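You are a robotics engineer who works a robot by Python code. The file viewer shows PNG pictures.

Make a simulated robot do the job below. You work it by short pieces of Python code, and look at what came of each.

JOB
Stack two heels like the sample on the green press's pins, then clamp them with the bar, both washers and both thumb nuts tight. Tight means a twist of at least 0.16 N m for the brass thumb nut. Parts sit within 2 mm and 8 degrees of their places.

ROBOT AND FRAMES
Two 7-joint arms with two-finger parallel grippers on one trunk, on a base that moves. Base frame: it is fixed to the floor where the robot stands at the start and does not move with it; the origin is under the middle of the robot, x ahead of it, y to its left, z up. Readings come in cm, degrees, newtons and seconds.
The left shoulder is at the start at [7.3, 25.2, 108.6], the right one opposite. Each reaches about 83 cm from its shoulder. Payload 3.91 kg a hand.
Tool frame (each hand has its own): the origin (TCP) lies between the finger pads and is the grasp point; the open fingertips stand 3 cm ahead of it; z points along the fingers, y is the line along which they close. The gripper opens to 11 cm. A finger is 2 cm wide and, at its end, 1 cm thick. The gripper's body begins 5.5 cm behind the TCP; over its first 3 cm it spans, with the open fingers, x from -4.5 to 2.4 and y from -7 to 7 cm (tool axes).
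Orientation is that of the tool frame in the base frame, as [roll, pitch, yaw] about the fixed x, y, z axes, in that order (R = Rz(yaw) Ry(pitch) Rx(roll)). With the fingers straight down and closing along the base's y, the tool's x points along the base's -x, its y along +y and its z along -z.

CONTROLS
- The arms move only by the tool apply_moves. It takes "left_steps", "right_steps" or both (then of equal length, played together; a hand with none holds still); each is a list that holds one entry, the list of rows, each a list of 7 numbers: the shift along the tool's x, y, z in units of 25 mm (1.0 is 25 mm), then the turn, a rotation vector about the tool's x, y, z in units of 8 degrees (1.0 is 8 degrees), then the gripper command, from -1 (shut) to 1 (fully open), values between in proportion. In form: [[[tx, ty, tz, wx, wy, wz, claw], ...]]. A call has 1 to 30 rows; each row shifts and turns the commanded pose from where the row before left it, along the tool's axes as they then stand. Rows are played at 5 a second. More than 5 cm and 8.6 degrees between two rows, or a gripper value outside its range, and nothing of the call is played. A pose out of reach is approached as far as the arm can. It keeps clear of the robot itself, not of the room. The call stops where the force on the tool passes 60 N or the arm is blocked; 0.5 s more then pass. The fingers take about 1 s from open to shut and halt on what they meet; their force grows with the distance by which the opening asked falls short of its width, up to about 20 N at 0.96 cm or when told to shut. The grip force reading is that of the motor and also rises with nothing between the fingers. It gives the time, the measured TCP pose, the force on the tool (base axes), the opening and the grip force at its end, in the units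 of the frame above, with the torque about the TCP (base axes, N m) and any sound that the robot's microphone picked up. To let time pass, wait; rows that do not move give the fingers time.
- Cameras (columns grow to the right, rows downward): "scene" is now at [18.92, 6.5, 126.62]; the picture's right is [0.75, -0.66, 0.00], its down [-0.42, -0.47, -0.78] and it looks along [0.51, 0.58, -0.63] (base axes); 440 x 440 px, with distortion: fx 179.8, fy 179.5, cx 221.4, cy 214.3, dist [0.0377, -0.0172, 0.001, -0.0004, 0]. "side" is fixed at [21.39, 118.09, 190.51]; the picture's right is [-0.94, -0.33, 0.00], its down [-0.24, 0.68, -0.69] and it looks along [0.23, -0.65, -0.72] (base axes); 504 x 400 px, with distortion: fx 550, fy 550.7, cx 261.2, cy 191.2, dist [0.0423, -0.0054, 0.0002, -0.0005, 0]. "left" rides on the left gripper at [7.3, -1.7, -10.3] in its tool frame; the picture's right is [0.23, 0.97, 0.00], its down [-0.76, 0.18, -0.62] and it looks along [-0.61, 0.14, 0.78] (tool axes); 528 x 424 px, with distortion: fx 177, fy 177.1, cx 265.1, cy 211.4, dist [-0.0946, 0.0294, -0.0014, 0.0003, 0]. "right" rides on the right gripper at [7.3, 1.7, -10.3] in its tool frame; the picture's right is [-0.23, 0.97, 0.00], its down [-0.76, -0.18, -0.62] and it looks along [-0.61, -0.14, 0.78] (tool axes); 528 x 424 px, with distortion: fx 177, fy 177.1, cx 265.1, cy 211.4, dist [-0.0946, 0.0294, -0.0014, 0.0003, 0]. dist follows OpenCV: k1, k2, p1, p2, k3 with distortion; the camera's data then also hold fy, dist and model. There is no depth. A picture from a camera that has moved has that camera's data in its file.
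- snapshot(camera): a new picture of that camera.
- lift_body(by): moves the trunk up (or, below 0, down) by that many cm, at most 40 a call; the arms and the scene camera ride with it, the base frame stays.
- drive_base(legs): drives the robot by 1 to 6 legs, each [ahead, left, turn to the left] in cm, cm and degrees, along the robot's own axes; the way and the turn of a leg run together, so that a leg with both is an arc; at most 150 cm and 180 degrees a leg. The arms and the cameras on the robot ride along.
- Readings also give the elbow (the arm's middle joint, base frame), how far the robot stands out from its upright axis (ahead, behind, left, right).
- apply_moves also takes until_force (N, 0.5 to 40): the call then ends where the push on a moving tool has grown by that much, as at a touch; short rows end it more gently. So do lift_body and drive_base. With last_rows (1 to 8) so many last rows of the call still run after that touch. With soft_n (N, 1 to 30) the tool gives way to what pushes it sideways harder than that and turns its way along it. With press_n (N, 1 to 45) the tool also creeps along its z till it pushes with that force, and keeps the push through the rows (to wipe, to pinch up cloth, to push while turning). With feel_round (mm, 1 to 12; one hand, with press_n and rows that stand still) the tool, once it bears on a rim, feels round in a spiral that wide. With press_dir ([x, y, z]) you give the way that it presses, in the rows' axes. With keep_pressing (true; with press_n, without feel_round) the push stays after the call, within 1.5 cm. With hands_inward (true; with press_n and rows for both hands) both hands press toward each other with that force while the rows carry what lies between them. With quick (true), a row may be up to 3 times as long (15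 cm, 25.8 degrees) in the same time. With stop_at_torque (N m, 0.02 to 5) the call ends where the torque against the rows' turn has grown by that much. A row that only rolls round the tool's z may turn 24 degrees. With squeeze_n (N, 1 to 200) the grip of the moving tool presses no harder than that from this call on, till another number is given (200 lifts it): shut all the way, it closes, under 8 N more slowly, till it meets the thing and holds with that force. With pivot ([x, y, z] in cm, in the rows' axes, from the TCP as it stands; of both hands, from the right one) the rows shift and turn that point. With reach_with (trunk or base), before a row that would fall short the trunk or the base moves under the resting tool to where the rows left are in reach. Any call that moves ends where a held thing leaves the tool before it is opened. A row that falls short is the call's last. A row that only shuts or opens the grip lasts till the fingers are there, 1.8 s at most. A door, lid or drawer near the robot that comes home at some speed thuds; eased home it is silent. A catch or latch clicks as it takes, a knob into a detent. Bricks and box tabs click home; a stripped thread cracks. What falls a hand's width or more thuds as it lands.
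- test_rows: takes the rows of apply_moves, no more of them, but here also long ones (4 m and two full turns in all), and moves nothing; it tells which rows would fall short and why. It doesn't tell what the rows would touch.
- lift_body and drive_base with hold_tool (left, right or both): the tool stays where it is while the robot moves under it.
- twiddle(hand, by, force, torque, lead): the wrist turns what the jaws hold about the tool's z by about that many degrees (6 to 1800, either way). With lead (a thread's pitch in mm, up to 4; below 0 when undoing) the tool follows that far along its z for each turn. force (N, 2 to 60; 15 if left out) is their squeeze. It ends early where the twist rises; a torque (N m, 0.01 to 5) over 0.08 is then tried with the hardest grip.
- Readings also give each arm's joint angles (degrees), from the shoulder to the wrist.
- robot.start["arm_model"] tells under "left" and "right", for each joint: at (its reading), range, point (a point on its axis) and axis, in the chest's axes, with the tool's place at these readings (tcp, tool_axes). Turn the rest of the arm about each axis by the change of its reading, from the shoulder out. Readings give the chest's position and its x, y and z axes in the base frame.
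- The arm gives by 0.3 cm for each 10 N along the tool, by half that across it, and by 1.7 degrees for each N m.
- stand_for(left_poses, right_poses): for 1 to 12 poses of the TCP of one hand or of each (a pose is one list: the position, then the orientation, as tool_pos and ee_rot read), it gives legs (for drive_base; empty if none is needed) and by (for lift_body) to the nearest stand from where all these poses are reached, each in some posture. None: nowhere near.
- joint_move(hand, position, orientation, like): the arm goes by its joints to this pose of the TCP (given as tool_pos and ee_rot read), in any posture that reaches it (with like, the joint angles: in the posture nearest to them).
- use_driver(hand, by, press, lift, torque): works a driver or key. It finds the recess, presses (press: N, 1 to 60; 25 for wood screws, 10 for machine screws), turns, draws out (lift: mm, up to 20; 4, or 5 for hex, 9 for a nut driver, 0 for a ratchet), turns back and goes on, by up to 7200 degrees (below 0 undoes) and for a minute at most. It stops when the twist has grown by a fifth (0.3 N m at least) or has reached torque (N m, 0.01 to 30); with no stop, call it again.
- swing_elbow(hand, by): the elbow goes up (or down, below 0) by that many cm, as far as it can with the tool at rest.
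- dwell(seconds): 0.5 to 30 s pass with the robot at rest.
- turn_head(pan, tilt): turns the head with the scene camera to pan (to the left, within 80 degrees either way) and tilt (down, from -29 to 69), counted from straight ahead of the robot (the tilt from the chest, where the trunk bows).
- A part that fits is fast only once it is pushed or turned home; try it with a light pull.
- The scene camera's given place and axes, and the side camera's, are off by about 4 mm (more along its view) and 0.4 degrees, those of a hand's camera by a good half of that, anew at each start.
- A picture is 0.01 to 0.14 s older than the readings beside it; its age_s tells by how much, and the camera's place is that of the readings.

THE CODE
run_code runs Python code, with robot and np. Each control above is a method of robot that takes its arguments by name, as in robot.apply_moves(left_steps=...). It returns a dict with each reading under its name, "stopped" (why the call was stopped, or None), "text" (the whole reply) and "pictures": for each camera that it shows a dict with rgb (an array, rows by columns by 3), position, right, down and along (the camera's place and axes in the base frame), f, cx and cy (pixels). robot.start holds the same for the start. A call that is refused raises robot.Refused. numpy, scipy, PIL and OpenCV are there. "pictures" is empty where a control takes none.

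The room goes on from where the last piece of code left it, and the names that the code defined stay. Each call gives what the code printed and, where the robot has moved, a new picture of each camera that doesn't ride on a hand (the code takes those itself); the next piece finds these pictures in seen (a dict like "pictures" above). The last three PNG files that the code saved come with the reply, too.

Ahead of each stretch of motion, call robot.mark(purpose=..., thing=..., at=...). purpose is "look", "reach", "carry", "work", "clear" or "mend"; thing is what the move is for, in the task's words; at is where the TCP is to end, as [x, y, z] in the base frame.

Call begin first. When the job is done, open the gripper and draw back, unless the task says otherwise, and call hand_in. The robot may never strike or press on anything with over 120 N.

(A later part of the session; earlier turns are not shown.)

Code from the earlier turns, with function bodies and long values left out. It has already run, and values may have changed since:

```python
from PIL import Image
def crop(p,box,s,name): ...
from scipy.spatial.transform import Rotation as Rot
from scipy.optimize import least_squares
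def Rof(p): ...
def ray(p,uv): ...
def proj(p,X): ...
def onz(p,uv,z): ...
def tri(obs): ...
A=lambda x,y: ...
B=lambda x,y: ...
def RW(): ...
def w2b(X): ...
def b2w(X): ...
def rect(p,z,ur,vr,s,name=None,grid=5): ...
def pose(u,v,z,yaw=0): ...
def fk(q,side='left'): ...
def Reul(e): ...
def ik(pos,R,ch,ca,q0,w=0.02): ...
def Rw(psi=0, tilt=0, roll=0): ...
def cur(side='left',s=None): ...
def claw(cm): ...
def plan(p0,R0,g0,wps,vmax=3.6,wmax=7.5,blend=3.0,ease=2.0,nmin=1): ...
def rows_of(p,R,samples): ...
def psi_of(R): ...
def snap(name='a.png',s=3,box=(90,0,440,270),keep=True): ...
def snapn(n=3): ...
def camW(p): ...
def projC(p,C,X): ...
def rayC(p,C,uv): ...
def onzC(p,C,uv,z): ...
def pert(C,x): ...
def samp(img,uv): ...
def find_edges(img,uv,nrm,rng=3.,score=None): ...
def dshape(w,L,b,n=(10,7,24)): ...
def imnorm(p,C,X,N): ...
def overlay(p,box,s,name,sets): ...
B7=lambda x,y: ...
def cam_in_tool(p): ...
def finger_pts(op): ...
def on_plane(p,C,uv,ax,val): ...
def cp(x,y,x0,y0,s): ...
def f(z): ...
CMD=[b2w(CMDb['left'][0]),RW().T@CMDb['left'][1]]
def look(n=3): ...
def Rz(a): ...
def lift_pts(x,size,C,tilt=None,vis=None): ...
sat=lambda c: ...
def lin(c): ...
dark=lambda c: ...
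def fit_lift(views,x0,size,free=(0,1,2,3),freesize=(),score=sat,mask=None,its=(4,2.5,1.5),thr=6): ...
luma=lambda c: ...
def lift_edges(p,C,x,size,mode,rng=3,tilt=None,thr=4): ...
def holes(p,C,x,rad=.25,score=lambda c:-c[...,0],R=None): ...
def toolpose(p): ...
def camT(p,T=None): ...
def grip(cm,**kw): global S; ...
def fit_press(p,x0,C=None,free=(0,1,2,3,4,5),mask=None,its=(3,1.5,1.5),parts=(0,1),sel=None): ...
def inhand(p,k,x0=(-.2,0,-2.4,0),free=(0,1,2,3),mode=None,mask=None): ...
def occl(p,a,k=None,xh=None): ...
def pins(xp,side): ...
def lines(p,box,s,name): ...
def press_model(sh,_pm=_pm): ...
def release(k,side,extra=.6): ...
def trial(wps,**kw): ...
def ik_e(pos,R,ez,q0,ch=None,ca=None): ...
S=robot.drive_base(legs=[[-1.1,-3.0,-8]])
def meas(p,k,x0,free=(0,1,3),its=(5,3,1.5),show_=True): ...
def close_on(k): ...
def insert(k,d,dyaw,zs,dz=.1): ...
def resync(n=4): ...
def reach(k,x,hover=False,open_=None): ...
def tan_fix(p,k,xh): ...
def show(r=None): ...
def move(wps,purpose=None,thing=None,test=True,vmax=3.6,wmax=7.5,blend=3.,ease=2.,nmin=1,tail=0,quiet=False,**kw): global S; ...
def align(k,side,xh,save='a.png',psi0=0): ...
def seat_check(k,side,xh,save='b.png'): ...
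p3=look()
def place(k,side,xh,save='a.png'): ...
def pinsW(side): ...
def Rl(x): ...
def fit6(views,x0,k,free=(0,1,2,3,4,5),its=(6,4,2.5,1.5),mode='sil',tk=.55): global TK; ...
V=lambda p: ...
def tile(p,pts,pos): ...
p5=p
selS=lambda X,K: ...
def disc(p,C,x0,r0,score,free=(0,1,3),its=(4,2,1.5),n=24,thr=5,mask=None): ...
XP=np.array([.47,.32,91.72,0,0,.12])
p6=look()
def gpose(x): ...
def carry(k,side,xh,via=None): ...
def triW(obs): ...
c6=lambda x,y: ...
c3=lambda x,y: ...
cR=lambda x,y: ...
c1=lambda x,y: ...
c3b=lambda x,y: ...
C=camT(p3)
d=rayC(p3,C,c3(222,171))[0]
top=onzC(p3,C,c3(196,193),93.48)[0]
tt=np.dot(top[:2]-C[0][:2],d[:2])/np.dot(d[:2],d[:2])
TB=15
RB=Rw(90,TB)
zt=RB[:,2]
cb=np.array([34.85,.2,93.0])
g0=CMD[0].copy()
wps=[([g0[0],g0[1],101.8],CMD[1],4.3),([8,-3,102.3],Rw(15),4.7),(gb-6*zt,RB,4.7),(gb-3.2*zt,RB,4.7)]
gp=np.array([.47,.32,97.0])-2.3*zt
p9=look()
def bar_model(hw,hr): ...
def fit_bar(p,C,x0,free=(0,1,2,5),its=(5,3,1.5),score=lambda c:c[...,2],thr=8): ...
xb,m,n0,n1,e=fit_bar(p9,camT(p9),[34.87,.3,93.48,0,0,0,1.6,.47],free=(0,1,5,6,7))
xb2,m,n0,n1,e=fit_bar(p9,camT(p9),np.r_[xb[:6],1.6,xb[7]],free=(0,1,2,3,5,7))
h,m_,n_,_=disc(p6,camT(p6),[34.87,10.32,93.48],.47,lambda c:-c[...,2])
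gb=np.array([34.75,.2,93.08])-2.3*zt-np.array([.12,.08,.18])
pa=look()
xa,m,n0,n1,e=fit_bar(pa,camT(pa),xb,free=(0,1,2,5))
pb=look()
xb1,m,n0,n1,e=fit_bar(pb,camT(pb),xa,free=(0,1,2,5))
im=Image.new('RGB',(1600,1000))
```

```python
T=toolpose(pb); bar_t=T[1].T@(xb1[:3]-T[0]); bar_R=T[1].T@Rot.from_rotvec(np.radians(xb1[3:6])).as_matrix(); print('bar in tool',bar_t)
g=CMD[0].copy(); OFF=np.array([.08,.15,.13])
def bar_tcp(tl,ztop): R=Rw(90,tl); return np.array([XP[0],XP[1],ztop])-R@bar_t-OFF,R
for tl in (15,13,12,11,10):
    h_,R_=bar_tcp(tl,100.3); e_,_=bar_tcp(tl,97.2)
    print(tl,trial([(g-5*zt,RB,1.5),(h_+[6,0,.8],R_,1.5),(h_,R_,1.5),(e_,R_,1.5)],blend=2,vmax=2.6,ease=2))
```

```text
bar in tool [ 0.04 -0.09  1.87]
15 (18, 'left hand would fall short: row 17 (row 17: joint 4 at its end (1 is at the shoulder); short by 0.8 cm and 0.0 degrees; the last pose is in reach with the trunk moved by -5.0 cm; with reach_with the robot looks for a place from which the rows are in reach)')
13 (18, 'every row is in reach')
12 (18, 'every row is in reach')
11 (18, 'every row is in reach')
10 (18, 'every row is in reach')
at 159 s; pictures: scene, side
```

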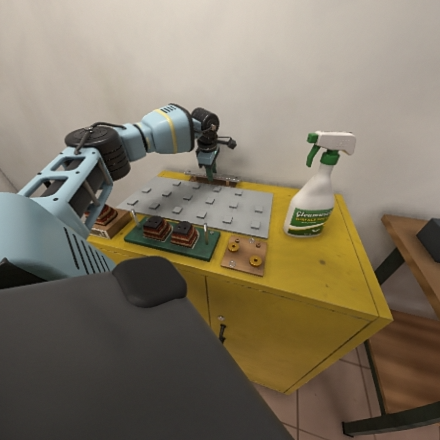

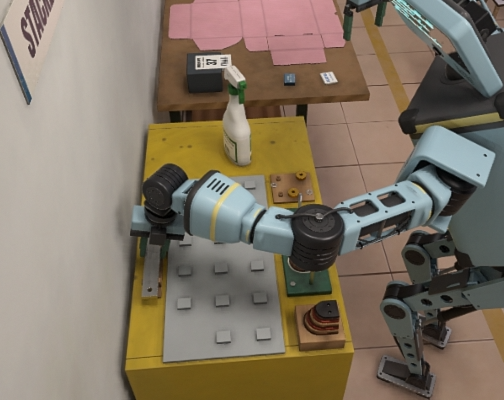

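```python
h_,R_=bar_tcp(11,100.5)
move([(g-5*zt,RB,1.5),(h_+[6,0,.8],R_,1.5),(h_,R_,1.5)],'carry','bar',blend=2,vmax=2.6,ease=2.5,tail=1)
print(S['left_ft_torque'])
p10=look(); T=toolpose(p10); x0=np.r_[T[0]+T[1]@bar_t,Rot.from_matrix(T[1]@bar_R).as_rotvec(degrees=True),1.6,.5]; print('expected',x0)
xb3,m,n0,n1,e=fit_bar(p10,camT(p10),x0,free=(0,1,2,3,5)); print(xb3,m,n0,n1)
overlay(p10,(130,0,440,260),4,'a.png',[(e,(255,0,0))])
sc=robot.snapshot(camera='scene')['pictures']['scene']; crop(sc,(110,170,240,280),9,'b.png')
```

```text
t 162.4 W [  0.17   0.14 102.26] [90.4 11.  -0. ] F [ 0.1  0.3 -6.4] open 3.33 gf 20.3 q [-20  86  82 140 -79 109 -11] elb [-10.  28. 109.] stop None
    meas-cmd [ 0.22 -0.06  0.07] [-0.1  -0.    0.43] 18 rows
[-0.03, 0.04, 0.0]
expected [  0.47   0.11 100.44  -0.1    4.     0.16   1.6    0.5 ]
[  0.48   0.11 100.41   0.38   4.     0.18   1.6    0.5 ] 0.08963700103148918 37 12
at 162 s; pictures: scene, side, a.png, b.png
```

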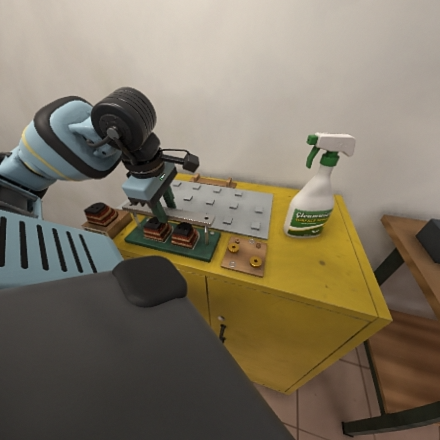

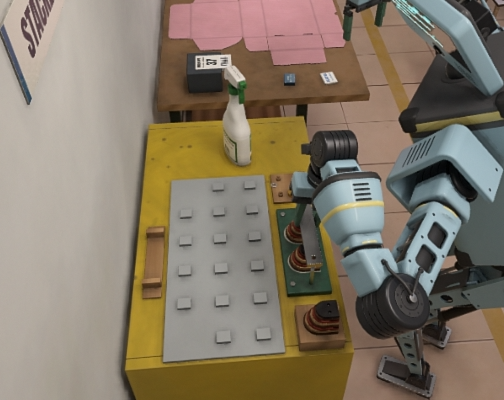

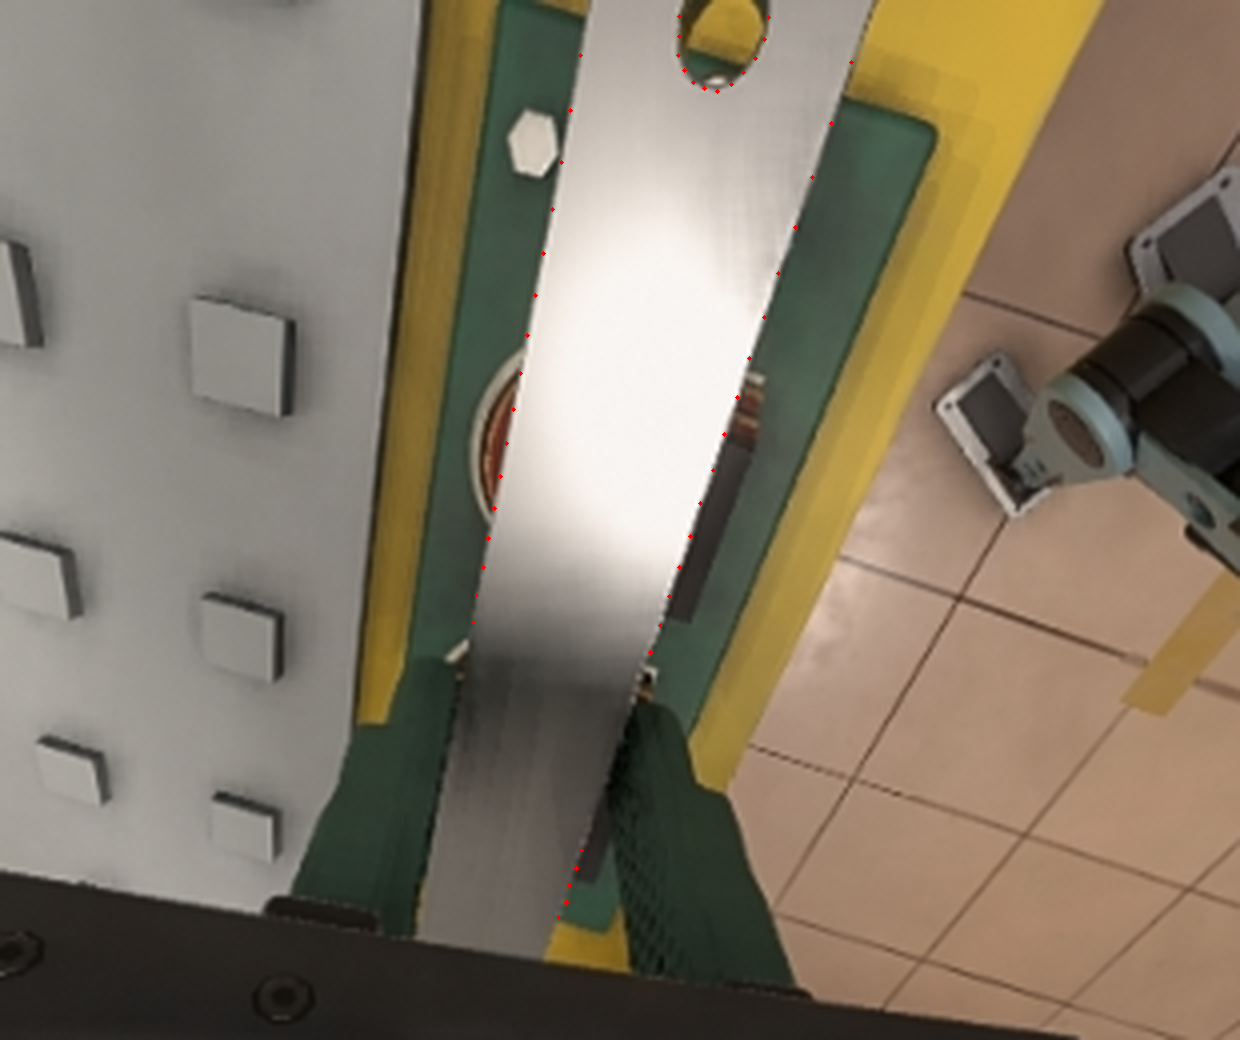

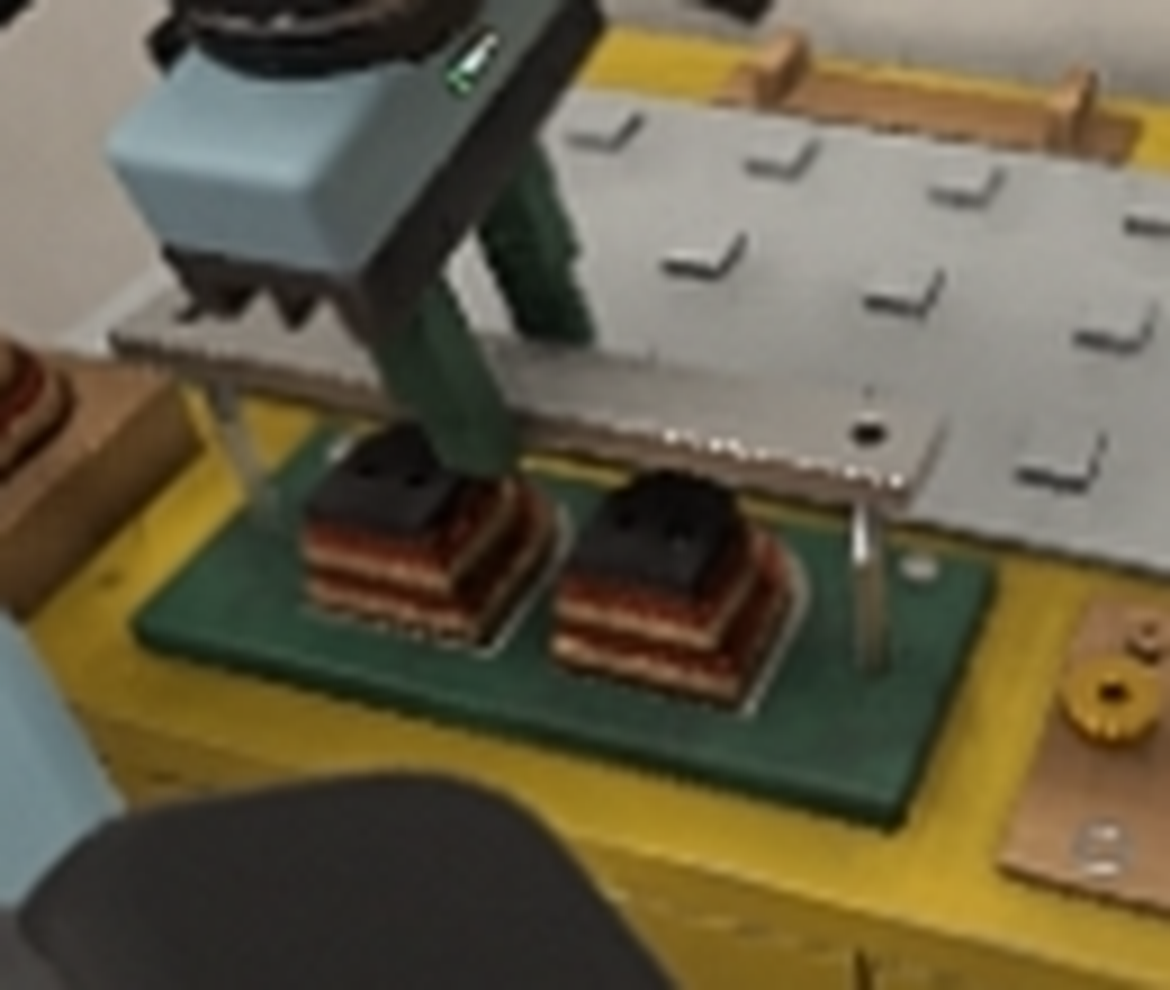

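```python
def plate_edges(p,x,uf=-4.3,ub=5.4,hw=12.2):
    C=camT(p); t=np.arange(-11.5,11.6,.5); s=np.arange(-3.8,5,.4); n=len(t); m=len(s); R=Rz(x[3])
    X=np.r_[np.c_[np.full(n,ub),t,0*t],np.c_[np.full(n,uf),t,0*t],np.c_[s,np.full(m,-hw),0*s]]; N=np.r_[np.tile([1.,0,0],(n,1)),np.tile([-1.,0,0],(n,1)),np.tile([0,-1.,0],(m,1))]; K=np.r_[[0]*n,[1]*n,[2]*m]
    a,nn=imnorm(p,C,X@R.T+x[:3],N@R.T); e,st=find_edges(p['rgbf'],a,nn,6,lambda c:-c[...,0]+c[...,2])
    ins=samp(p['rgbf'],e-3*nn); out=samp(p['rgbf'],e+3*nn)
    ok=(st>8)&occl(p,a)&(a[:,1]>4)&(ins[:,1]>ins[:,0]+8)&(out[:,0]>out[:,2]+35)
    Q=(onzC(p,C,e,x[2])-x[:3])@R; res=[]
    for k in (0,1):
        q=Q[ok&(K==k)]; c=np.polyfit(q[:,1]+5,q[:,0],1); res.append((c[1],-np.degrees(c[0]),len(q)))
    q=Q[ok&(K==2)]; return np.array(res),np.median(q[:,1]),len(q)
C5=camT(p5); h5=disc(p5,C5,[.47,-9.72,98.62],.3,luma,its=(6,3,1.5))[0]; x5=np.r_[h5[:3]+Rz(.12)@[0,10,-6.9],.12]; print(x5)
print('ref',plate_edges(p5,x5))
print('now',plate_edges(p10,np.r_[XP[:3],.12]))
print(T[0]-CMD[0])
```

```text
[ 0.44  0.29 91.72  0.12]
ref (array([[ 5.4 , -0.12, 20.  ],
       [-4.15, -0.14, 21.  ]]), np.float64(-12.197915819224338), 22)
now (array([[ 5.32, -0.25, 27.  ],
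       [-4.25, -0.32, 25.  ]]), np.float64(-12.04314449656326), 7)
[ 0.08 -0.06  0.07]
at 162 s; pictures: none, as the robot has not moved
```

```python
print('stud rim',onzC(p10,camT(p10),cp(714,77,130,0,4),98.62))
a=CMD[0]+[-.03,.28,-.4]; Rn=Rz(-.2)@CMD[1]; zs=CMD[0][2]+(XP[2]+4.8+.8+.1-xb3[2])
move([(a,Rn,1.5),([a[0],a[1],zs-.05],Rn,1.5)],'carry','bar',vmax=.35,blend=0,ease=1,until_force=7)
print(S['left_ft_torque'])
p=look(); T=toolpose(p); x0=np.r_[T[0]+T[1]@bar_t,Rot.from_matrix(T[1]@bar_R).as_rotvec(degrees=True),1.6,.5]; print('expected',x0)
crop(p,(130,0,440,260),4,'a.png')
sc=robot.snapshot(camera='scene')['pictures']['scene']; crop(sc,(110,170,240,280),9,'b.png')
```

```text
stud rim [[ 0.54 -9.89 98.62]]
t 164.8 W [-0.19  0.61 99.98] [90.2 11.2 -0.5] F [-0.9  0.1 -5.3] open 3.31 gf 19.6 q [-21  83  79 142 -82 107 -12] elb [-11.  28. 107.] stop stopped in row 9 (left hand): the force on the tool changed by as much as was asked; the commanded pose now lies on the row's line, as far along as the tool got
    ["stopped in row 9 (left hand): the force on the tool changed by as much as was asked; the commanded pose now lies on the row's line, as far along as the tool got"]
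    meas-cmd [-0.11  0.13  0.  ] [-0.5  -0.2   0.33] 10 rows
[-0.01, 0.05, 0.09]
expected [ 0.37  0.49 98.18 -0.34  3.9  -0.13  1.6   0.5 ]
at 165 s; pictures: scene, side, a.png, b.png
```

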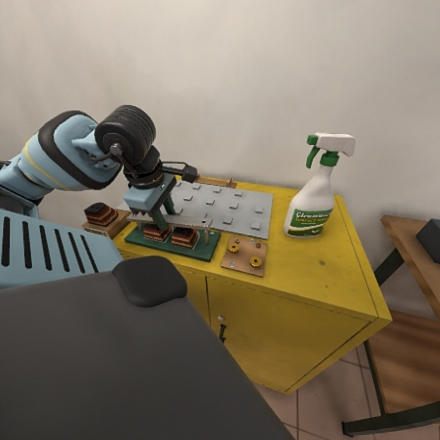

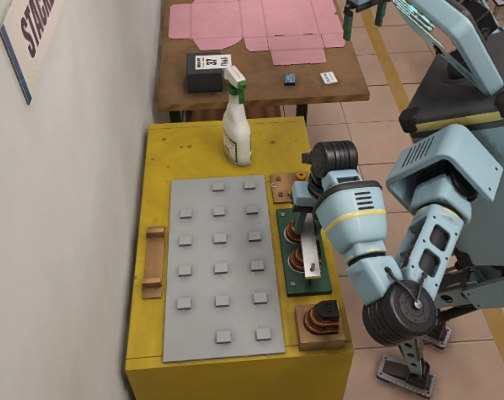

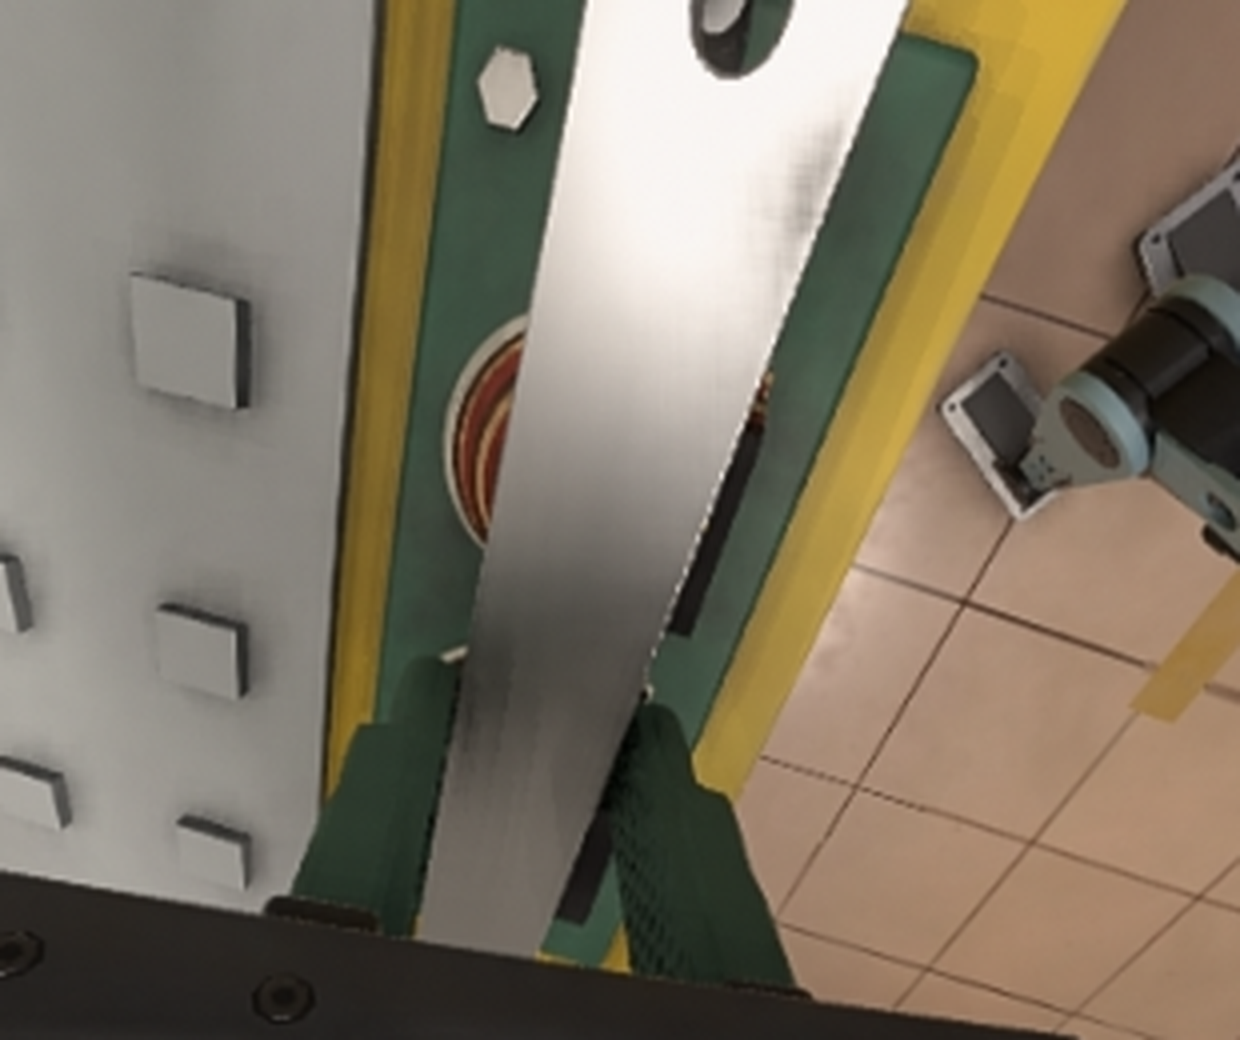

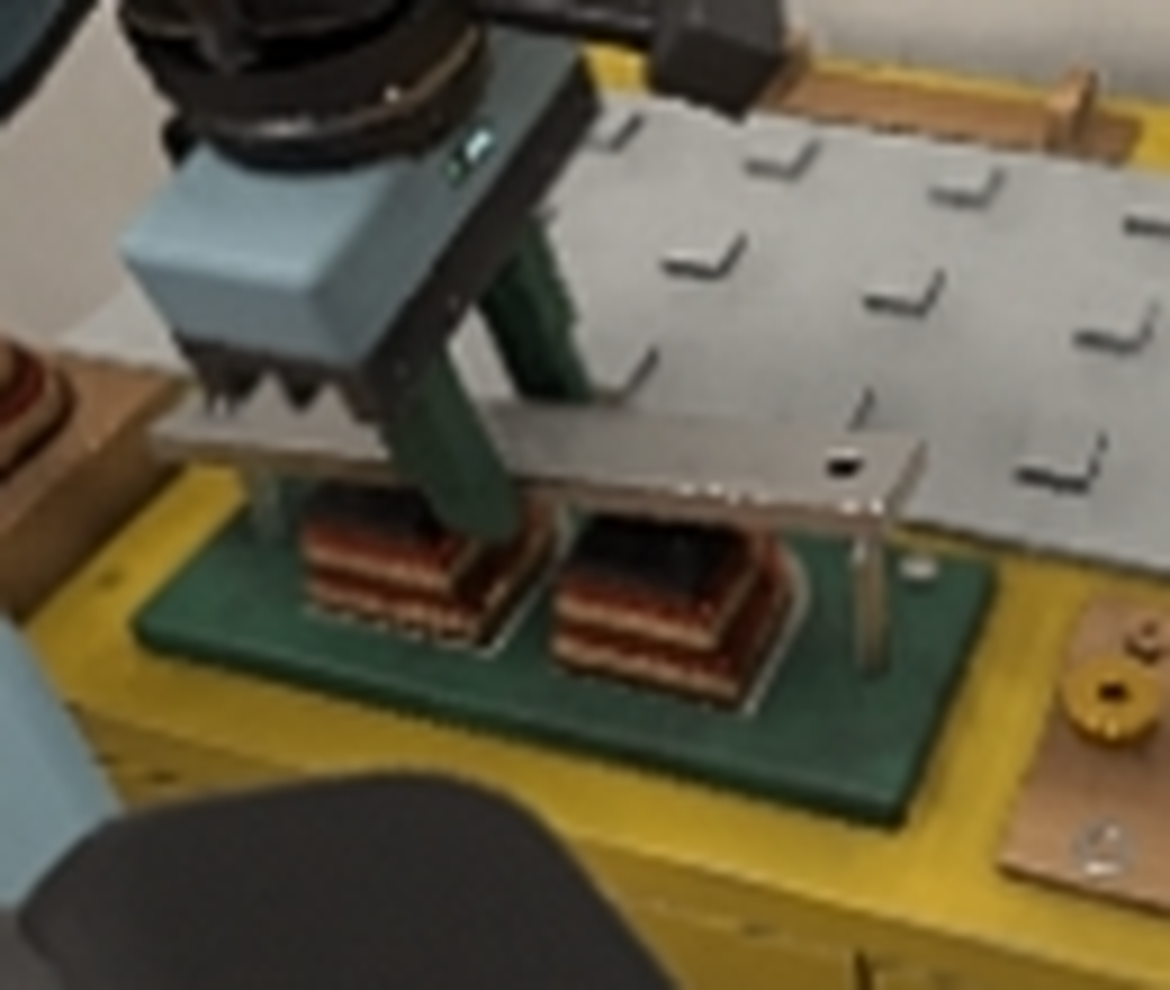

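```python
p11=p
xb4,m,n0,n1,e=fit_bar(p,camT(p),x0+[0,0,0,-3,0,0,0,0],free=(0,1,2,3,5),its=(8,5,3,1.5)); print(xb4,m,n0,n1)
Rb=Rot.from_rotvec(np.radians(xb4[3:6])).as_matrix(); print('holes top',xb4[:3]+Rb@[0,-10,0],xb4[:3]+Rb@[0,10,0])
print('plate',plate_edges(p,np.r_[XP[:3],.12]))
C=camT(p); print('stud top near rim etc',onzC(p,C,[cp(718,33,130,0,4),cp(701,12,130,0,4),cp(744,8,130,0,4)],98.62))
sd=robot.snapshot(camera='side')['pictures']['side']; crop(sd,(280,190,350,300),10,'b.png')
overlay(p,(270,0,370,60),12,'a.png',[(e,(255,0,0))])
print(T[0],CMD[0])
```

```text
[ 0.38  0.6  98.33 -6.41  3.9  -1.7   1.6   0.5 ] 0.09550385865076223 36 10
holes top [ 0.12 -9.33 99.46] [ 0.63 10.53 97.21]
plate (array([[ 5.32, -0.36, 24.  ],
       [-4.22, -0.39, 25.  ]]), np.float64(-12.019446487805892), 3)
stud top near rim etc [[ 0.33 -9.33 98.62]
 [ 0.57 -9.44 98.62]
 [ 0.11 -9.55 98.62]]
[-0.07  0.53 99.99] [-0.08  0.49 99.98]
at 165 s; pictures: b.png, a.png
```

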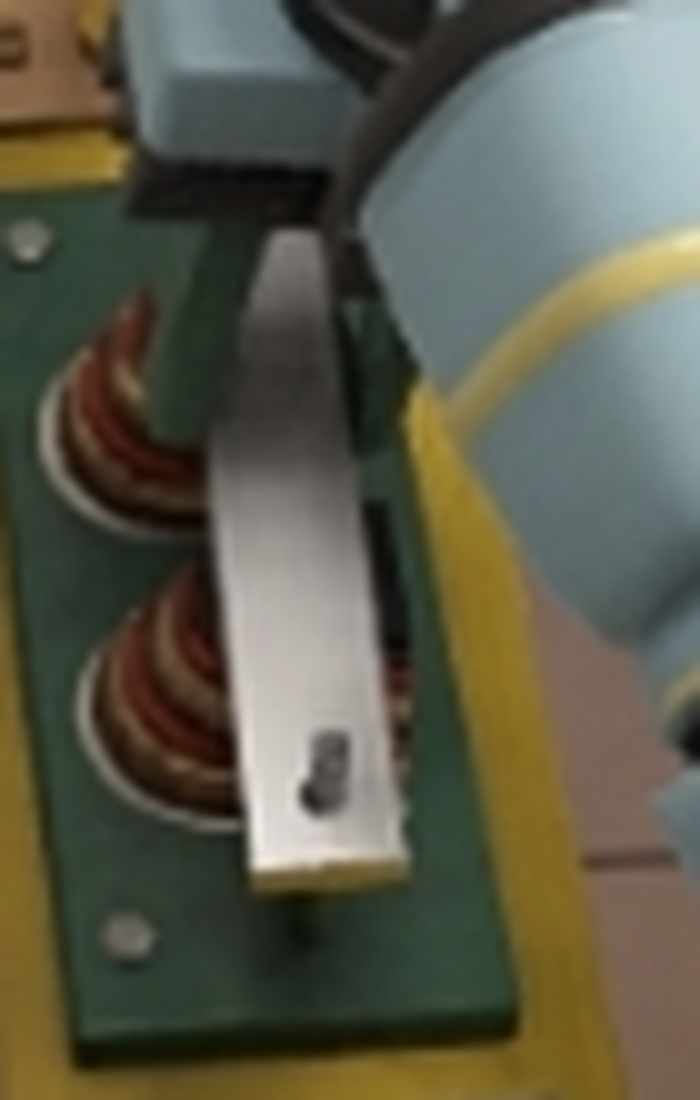

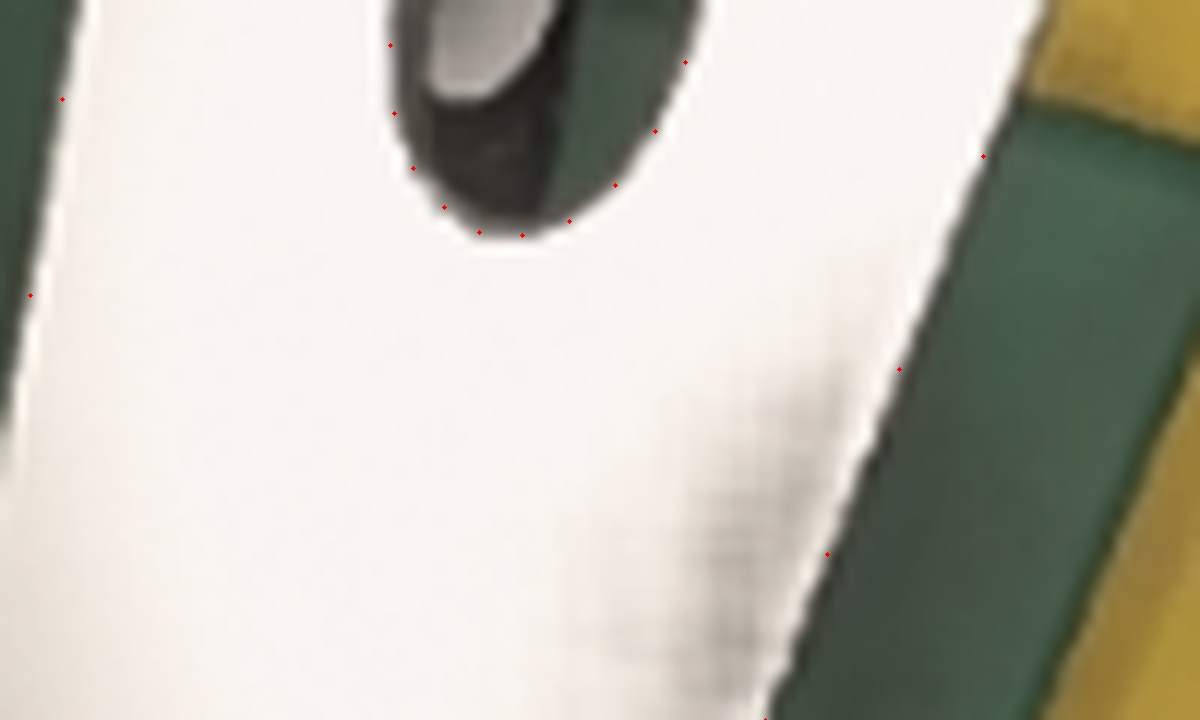

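```python
T=toolpose(p11); bar_t=T[1].T@(xb4[:3]-T[0]); bar_R=T[1].T@Rb
SR=np.array([.38,-9.58]); SL=np.array([.42,10.42])
ax=Rb[:,1]; dl=np.degrees(np.arctan2((SL-SR)[1],(SL-SR)[0])-np.arctan2(ax[1],ax[0])); RA=Rz(dl)@Rb
cA=xb4[:3].copy(); cA[:2]=SR-(RA@[0,-10,-.7])[:2]+[0,.02]; cA[2]+=.08
print(dl,cA,'left hole mid',cA+RA@[0,10,-.4])
def tool_for(c,R,T,cmd):
    Rt=R@bar_R.T; t=c-Rt@bar_t
    return cmd[0]+(t-T[0]), (Rt@T[1].T)@cmd[1]
ta,Ra=tool_for(cA,RA,T,p11['cmd']); print(ta-CMD[0])
move([(ta,Ra,1.5)],'mend','bar',nmin=3,ease=1,tail=1); print(S['left_ft_torque'])
p12=look(); T=toolpose(p12); x0=np.r_[T[0]+T[1]@bar_t,Rot.from_matrix(T[1]@bar_R).as_rotvec(degrees=True),1.6,.5]
xb5,m,n0,n1,e=fit_bar(p12,camT(p12),x0,free=(0,1,2,3,5),its=(8,5,3,1.5)); print(x0,xb5,m,n0,n1)
Rb=Rot.from_rotvec(np.radians(xb5[3:6])).as_matrix(); print('holes bottom',xb5[:3]+Rb@[0,-10,-.8],xb5[:3]+Rb@[0,10,-.4]); print('plate',plate_edges(p12,np.r_[XP[:3],.12]))
overlay(p12,(270,0,370,60),12,'a.png',[(e,(255,0,0))])
```

```text
1.367154728306906 [ 0.45  0.45 98.41] left hole mid [ 0.44 10.35 96.89]
[ 0.07 -0.16  0.08]
t 165.7 W [  0.14   0.65 100.06] [91.4 11.2  0.3] F [ 0.5  3.8 -6.4] open 3.31 gf 20.3 q [-21  84  79 142 -83 107 -11] elb [-11.  28. 108.] stop None
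    meas-cmd [0.15 0.32 0.  ] [ 0.   -0.2   0.26] 4 rows
[0.1, 0.07, -0.1]
[ 0.47  0.54 98.41 -6.13  3.81 -0.36  1.6   0.5 ] [ 0.47  0.54 98.36 -6.5   3.81 -0.35  1.6   0.5 ] 0.10171709308571901 35 10
holes bottom [ 0.39 -9.49 98.7 ] [ 0.46 10.43 96.83]
plate (array([[ 5.35, -0.04, 24.  ],
       [-4.22, -0.12, 25.  ]]), np.float64(-12.091404849243204), 4)
at 166 s; pictures: scene, side, a.png
```

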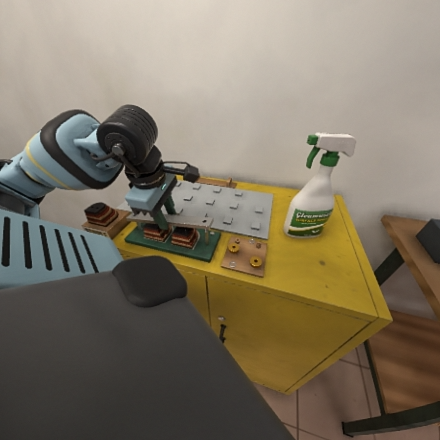

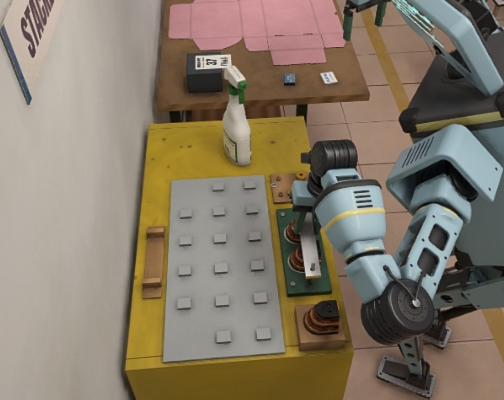

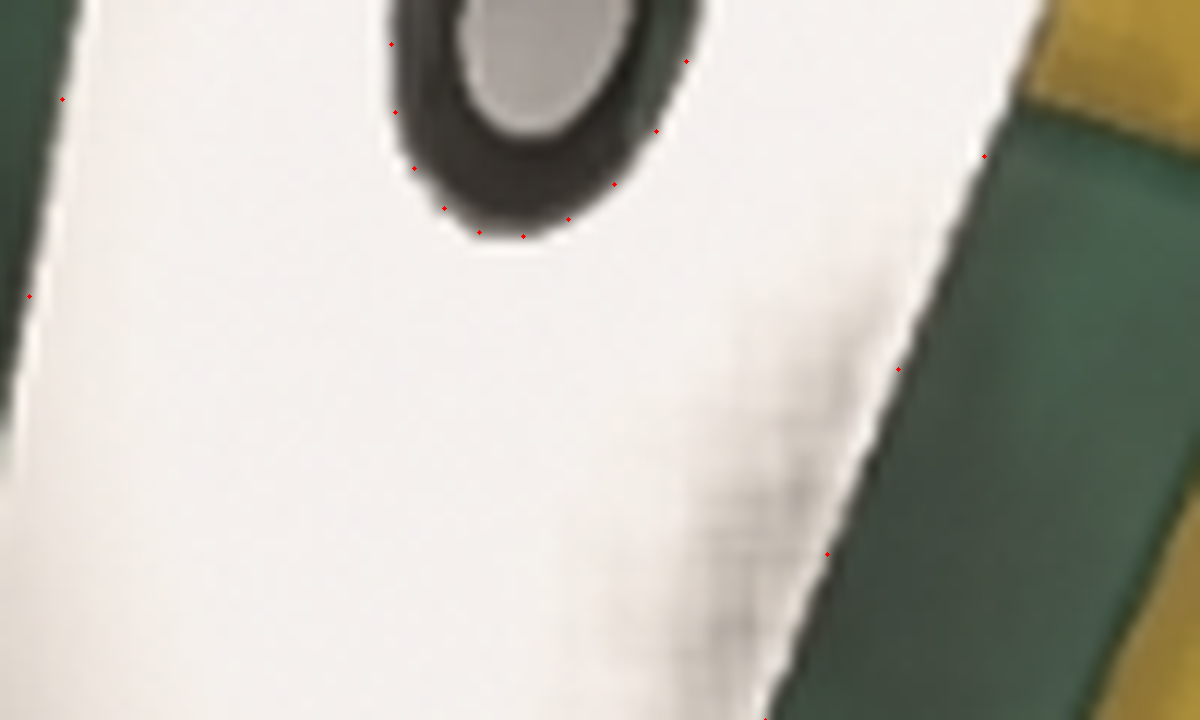

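```python
h,m_,n_,_=disc(p12,camT(p12),[.42,-9.56,98.62],.3,luma,its=(4,2,1.5),mask=lambda N,e:e[:,1]>1.5); hb=xb5[:3]+Rb@[0,-10,-.8]; print('stud',h,n_,'hole bottom - stud',hb-h[:3])
bar_t=T[1].T@(xb5[:3]-T[0]); bar_R=T[1].T@Rb
SR=h[:2]; SL=SR+[-.03,20]
def bar_goal(pitch,zleft):
    R=Rot.from_rotvec(np.radians([0,3.8,0])).as_matrix(); R=Rot.from_euler('x',pitch,degrees=True).as_matrix()@R
    ax=R[:,1]; R=Rz(np.degrees(np.arctan2((SL-SR)[1],(SL-SR)[0])-np.arctan2(ax[1],ax[0])))@R
    c=np.r_[(SL+SR)/2-(R@[0,0,-.5])[:2],zleft-(R@[0,10,0])[2]]; return c,R
wps=[]
for pt,zl,dv in ((-6.4,97.25,0),(-4.4,97.3,0),(-2.2,97.37,.03),(0,97.42,.05)):
    c,R=bar_goal(pt,zl); t,Rt=tool_for(c+[0,dv,0],R,T,p12['cmd']); wps.append((t,Rt,1.5)); print(c,t,np.round(psi_of(Rt),1))
print(CMD[0],np.round(psi_of(CMD[1]),1),trial(wps,vmax=.2,wmax=1.,blend=0,ease=1))
```

```text
stud [ 0.49 -9.66 98.62  0.31] 11 hole bottom - stud [-0.1   0.17  0.08]
[ 0.51  0.4  98.36] [  0.03   0.18 100.06] [91.3 11.   0.4]
[ 0.51  0.38 98.07] [ 0.03  0.11 99.76] [91.  11.   2.3]
[ 0.51  0.36 97.75] [ 0.03  0.05 99.44] [90.5 11.   4.5]
[ 0.51  0.34 97.42] [ 0.03 -0.01 99.1 ] [90.1 11.1  6.6]
[ -0.01   0.33 100.06] [91.1 11.   0.2] (9, 'every row is in reach')
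at 166 s; pictures: scene, side
```

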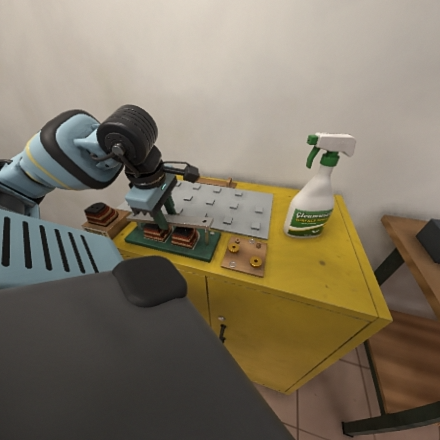

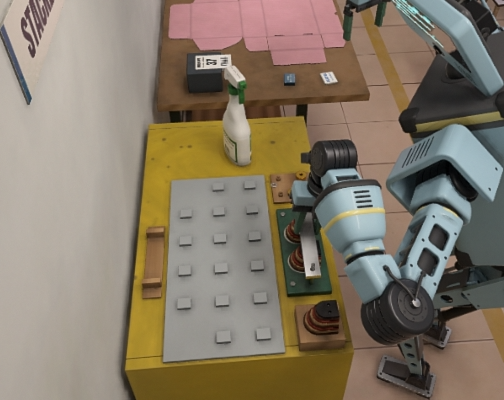

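```python
def bar_goal2(pitch,zright_bottom,d=(0,0)):
    R=Rot.from_euler('x',pitch,degrees=True).as_matrix()@Rot.from_euler('y',3.8,degrees=True).as_matrix()
    ax=R[:,1]; R=Rz(np.degrees(np.arctan2((SL-SR)[1],(SL-SR)[0])-np.arctan2(ax[1],ax[0])))@R
    return np.r_[SR+d,zright_bottom]-R@[0,-10,-.8],R
SL=np.array([.45,10.34]); wps=[]
for pt,d_ in ((-4,(-.06,.14)),(-1.4,(-.02,.08))):
    c,R=bar_goal2(pt,98.78,d_); t,Rt=tool_for(c,R,T,p12['cmd']); wps.append((t,Rt,1.5)); print(c,t,np.round(psi_of(Rt),1))
move(wps,'mend','bar',vmax=.25,wmax=1.3,blend=0,ease=1,tail=1); print(S['left_ft_torque'])
def bar_now():
    p=look(); T=toolpose(p); x0=np.r_[T[0]+T[1]@bar_t,Rot.from_matrix(T[1]@bar_R).as_rotvec(degrees=True),1.6,.5]
    xb,m,n0,n1,e=fit_bar(p,camT(p),x0,free=(0,1,2,3,5),its=(8,5,3,1.5)); R=Rot.from_rotvec(np.radians(xb[3:6])).as_matrix()
    print('exp',x0[:6],'fit',xb[:6],round(m,2),n0,n1); print('holes bottom',xb[:3]+R@[0,-10,-.8],xb[:3]+R@[0,10,-.8]); print('plate',plate_edges(p,np.r_[XP[:3],.12]))
    overlay(p,(270,0,370,60),12,'a.png',[(e,(255,0,0))]); return p,T,xb,R
p13,T,xb6,Rb=bar_now()
h,m_,n_,_=disc(p13,camT(p13),[.48,-9.64,98.62],.3,luma,its=(5,2,1.5),mask=lambda N,e:e[:,1]>1.5); print('stud',h,n_,'hole bottom - stud',xb6[:3]+Rb@[0,-10,-.8]-h[:3])
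sd=robot.snapshot(camera='side')['pictures']['side']; crop(sd,(280,230,350,300),10,'b.png')
```

```text
[ 0.46  0.52 98.88] [ -0.01   0.23 100.57] [90.9 11.   2.7]
[ 0.5   0.44 99.33] [  0.03   0.08 101.02] [90.4 11.   5.3]
t 167.1 W [  0.13   0.15 101.14] [90.9 10.9  5.3] F [ 0.1  3.2 -6.4] open 3.31 gf 20.5 q [-21  89  78 141 -81 111  -8] elb [ -8.  27. 110.] stop None
    meas-cmd [0.1  0.08 0.12] [-0.11  0.12  0.51] 7 rows
[0.02, 0.04, 0.0]
exp [ 0.5   0.34 99.38 -1.52  4.02  0.19] fit [ 0.5   0.35 99.35 -1.84  4.02  0.01] 0.13 35 10
holes bottom [ 0.46 -9.67 98.88] [ 0.43 10.32 98.24]
numpy/_core/fromnumeric.py:3860: RuntimeWarning: Mean of empty slice.
  return _methods._mean(a, axis=axis, dtype=dtype,
numpy/_core/_methods.py:144: RuntimeWarning: invalid value encountered in scalar divide
  ret = ret.dtype.type(ret / rcount)
plate (array([[ 5.39, -0.27, 25.  ],
       [-4.19, -0.23, 26.  ]]), np.float64(nan), 0)
stud [ 0.49 -9.67 98.62  0.3 ] 17 hole bottom - stud [-0.03 -0.01  0.26]
at 167 s; pictures: scene, side, a.png, b.png
```

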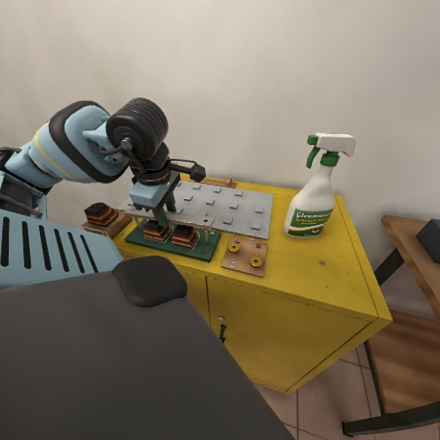

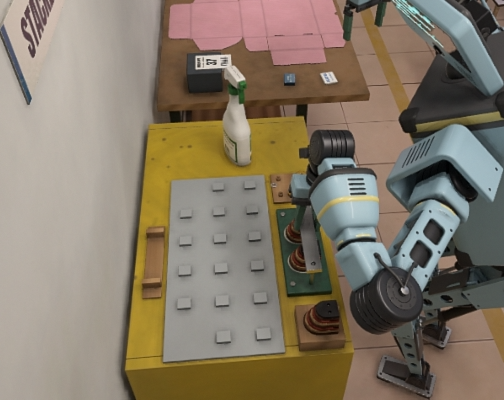

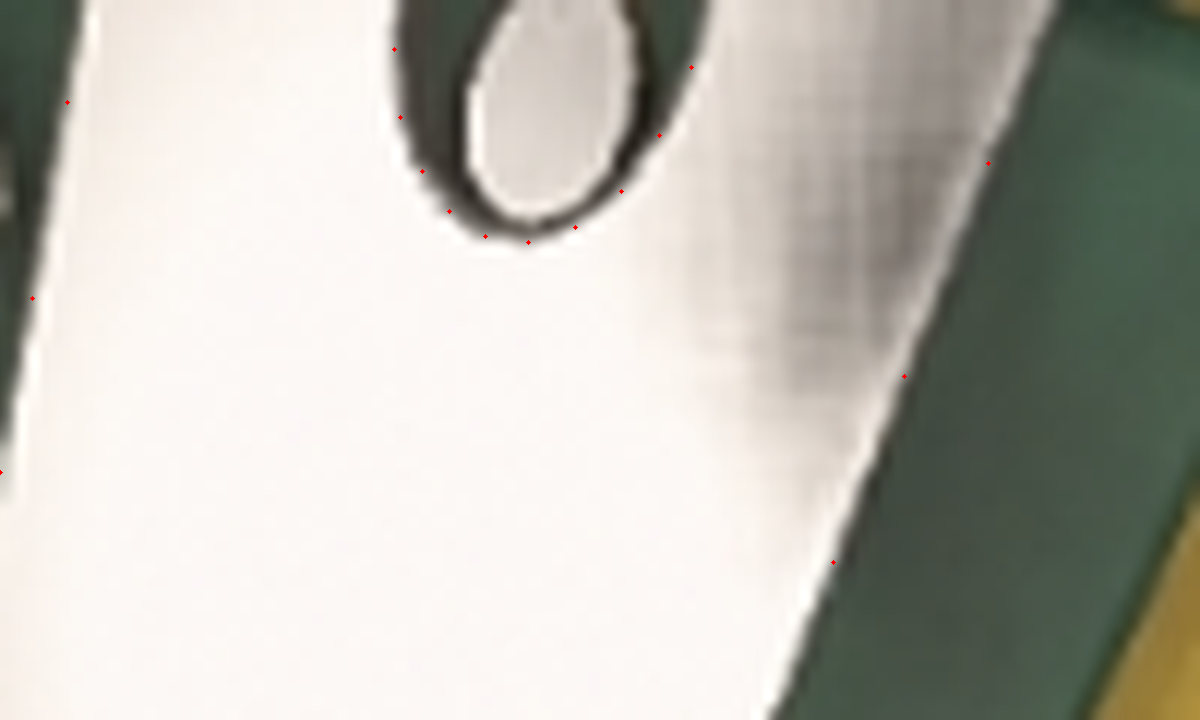

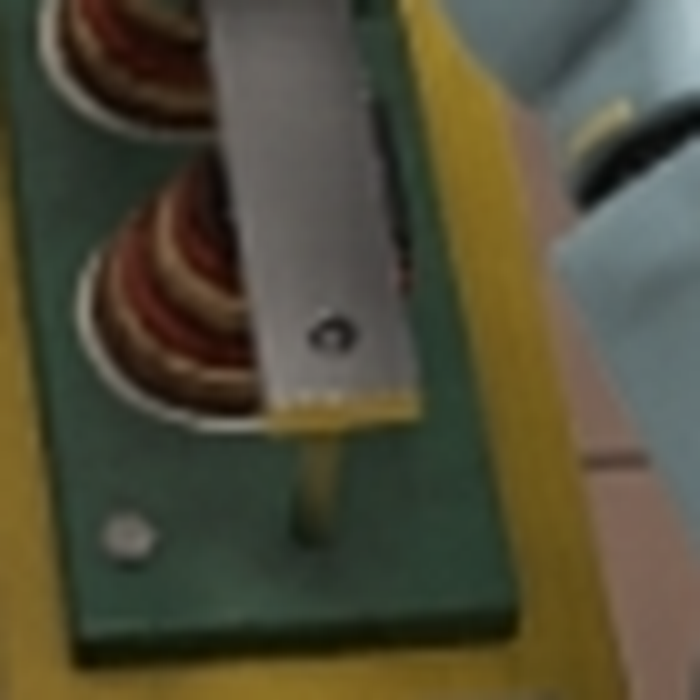

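```python
bar_t=T[1].T@(xb6[:3]-T[0]); bar_R=T[1].T@Rb; SR=h[:2]; SL=np.array([.44,10.33]); wps=[]
for pt,zr,d_ in ((-1.2,98.55,(0,.06)),(0,97.9,(0,.08)),(0,96.62,(0,.08))):
    c,R=bar_goal2(pt,zr,d_); t,Rt=tool_for(c,R,T,p13['cmd']); wps.append((t,Rt,1.5)); print(c,t,np.round(psi_of(Rt),1))
move(wps,'carry','bar',vmax=.25,wmax=1.,blend=0,ease=1,until_force=7); print(S['left_ft_torque'])
p14,T,xb7,Rb=bar_now()
sc=robot.snapshot(camera='scene')['pictures']['scene']; crop(sc,(110,170,240,280),9,'b.png')
```

```text
[ 0.52  0.41 99.14] [  0.04   0.12 100.8 ] [90.4 11.3  5.9]
[ 0.52  0.41 98.7 ] [  0.04   0.09 100.35] [90.1 11.3  7.1]
[ 0.52  0.41 97.42] [ 0.04  0.09 99.07] [90.1 11.3  7.1]
t 169.3 W [ 0.1   0.21 99.19] [90.2 11.5  7.3] F [ 1.6  0.7 -2.5] open 3.31 gf 19.7 q [-23  89  76 142 -85 110  -7] elb [ -9.  27. 109.] stop None
    meas-cmd [0.06 0.12 0.12] [ 0.17 -0.2   0.08] 9 rows
[0.23, -0.01, -0.08]
exp [ 0.52  0.42 97.46  0.2   3.65 -0.06] fit [ 0.52  0.41 97.48  0.53  3.65  0.02] 0.11 35 10
holes bottom [ 0.47 -9.58 96.59] [ 0.47 10.42 96.78]
plate (array([[ 5.29, -0.18, 24.  ],
       [-4.23, -0.35, 23.  ]]), np.float64(nan), 0)
at 169 s; pictures: scene, side, a.png, b.png
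```

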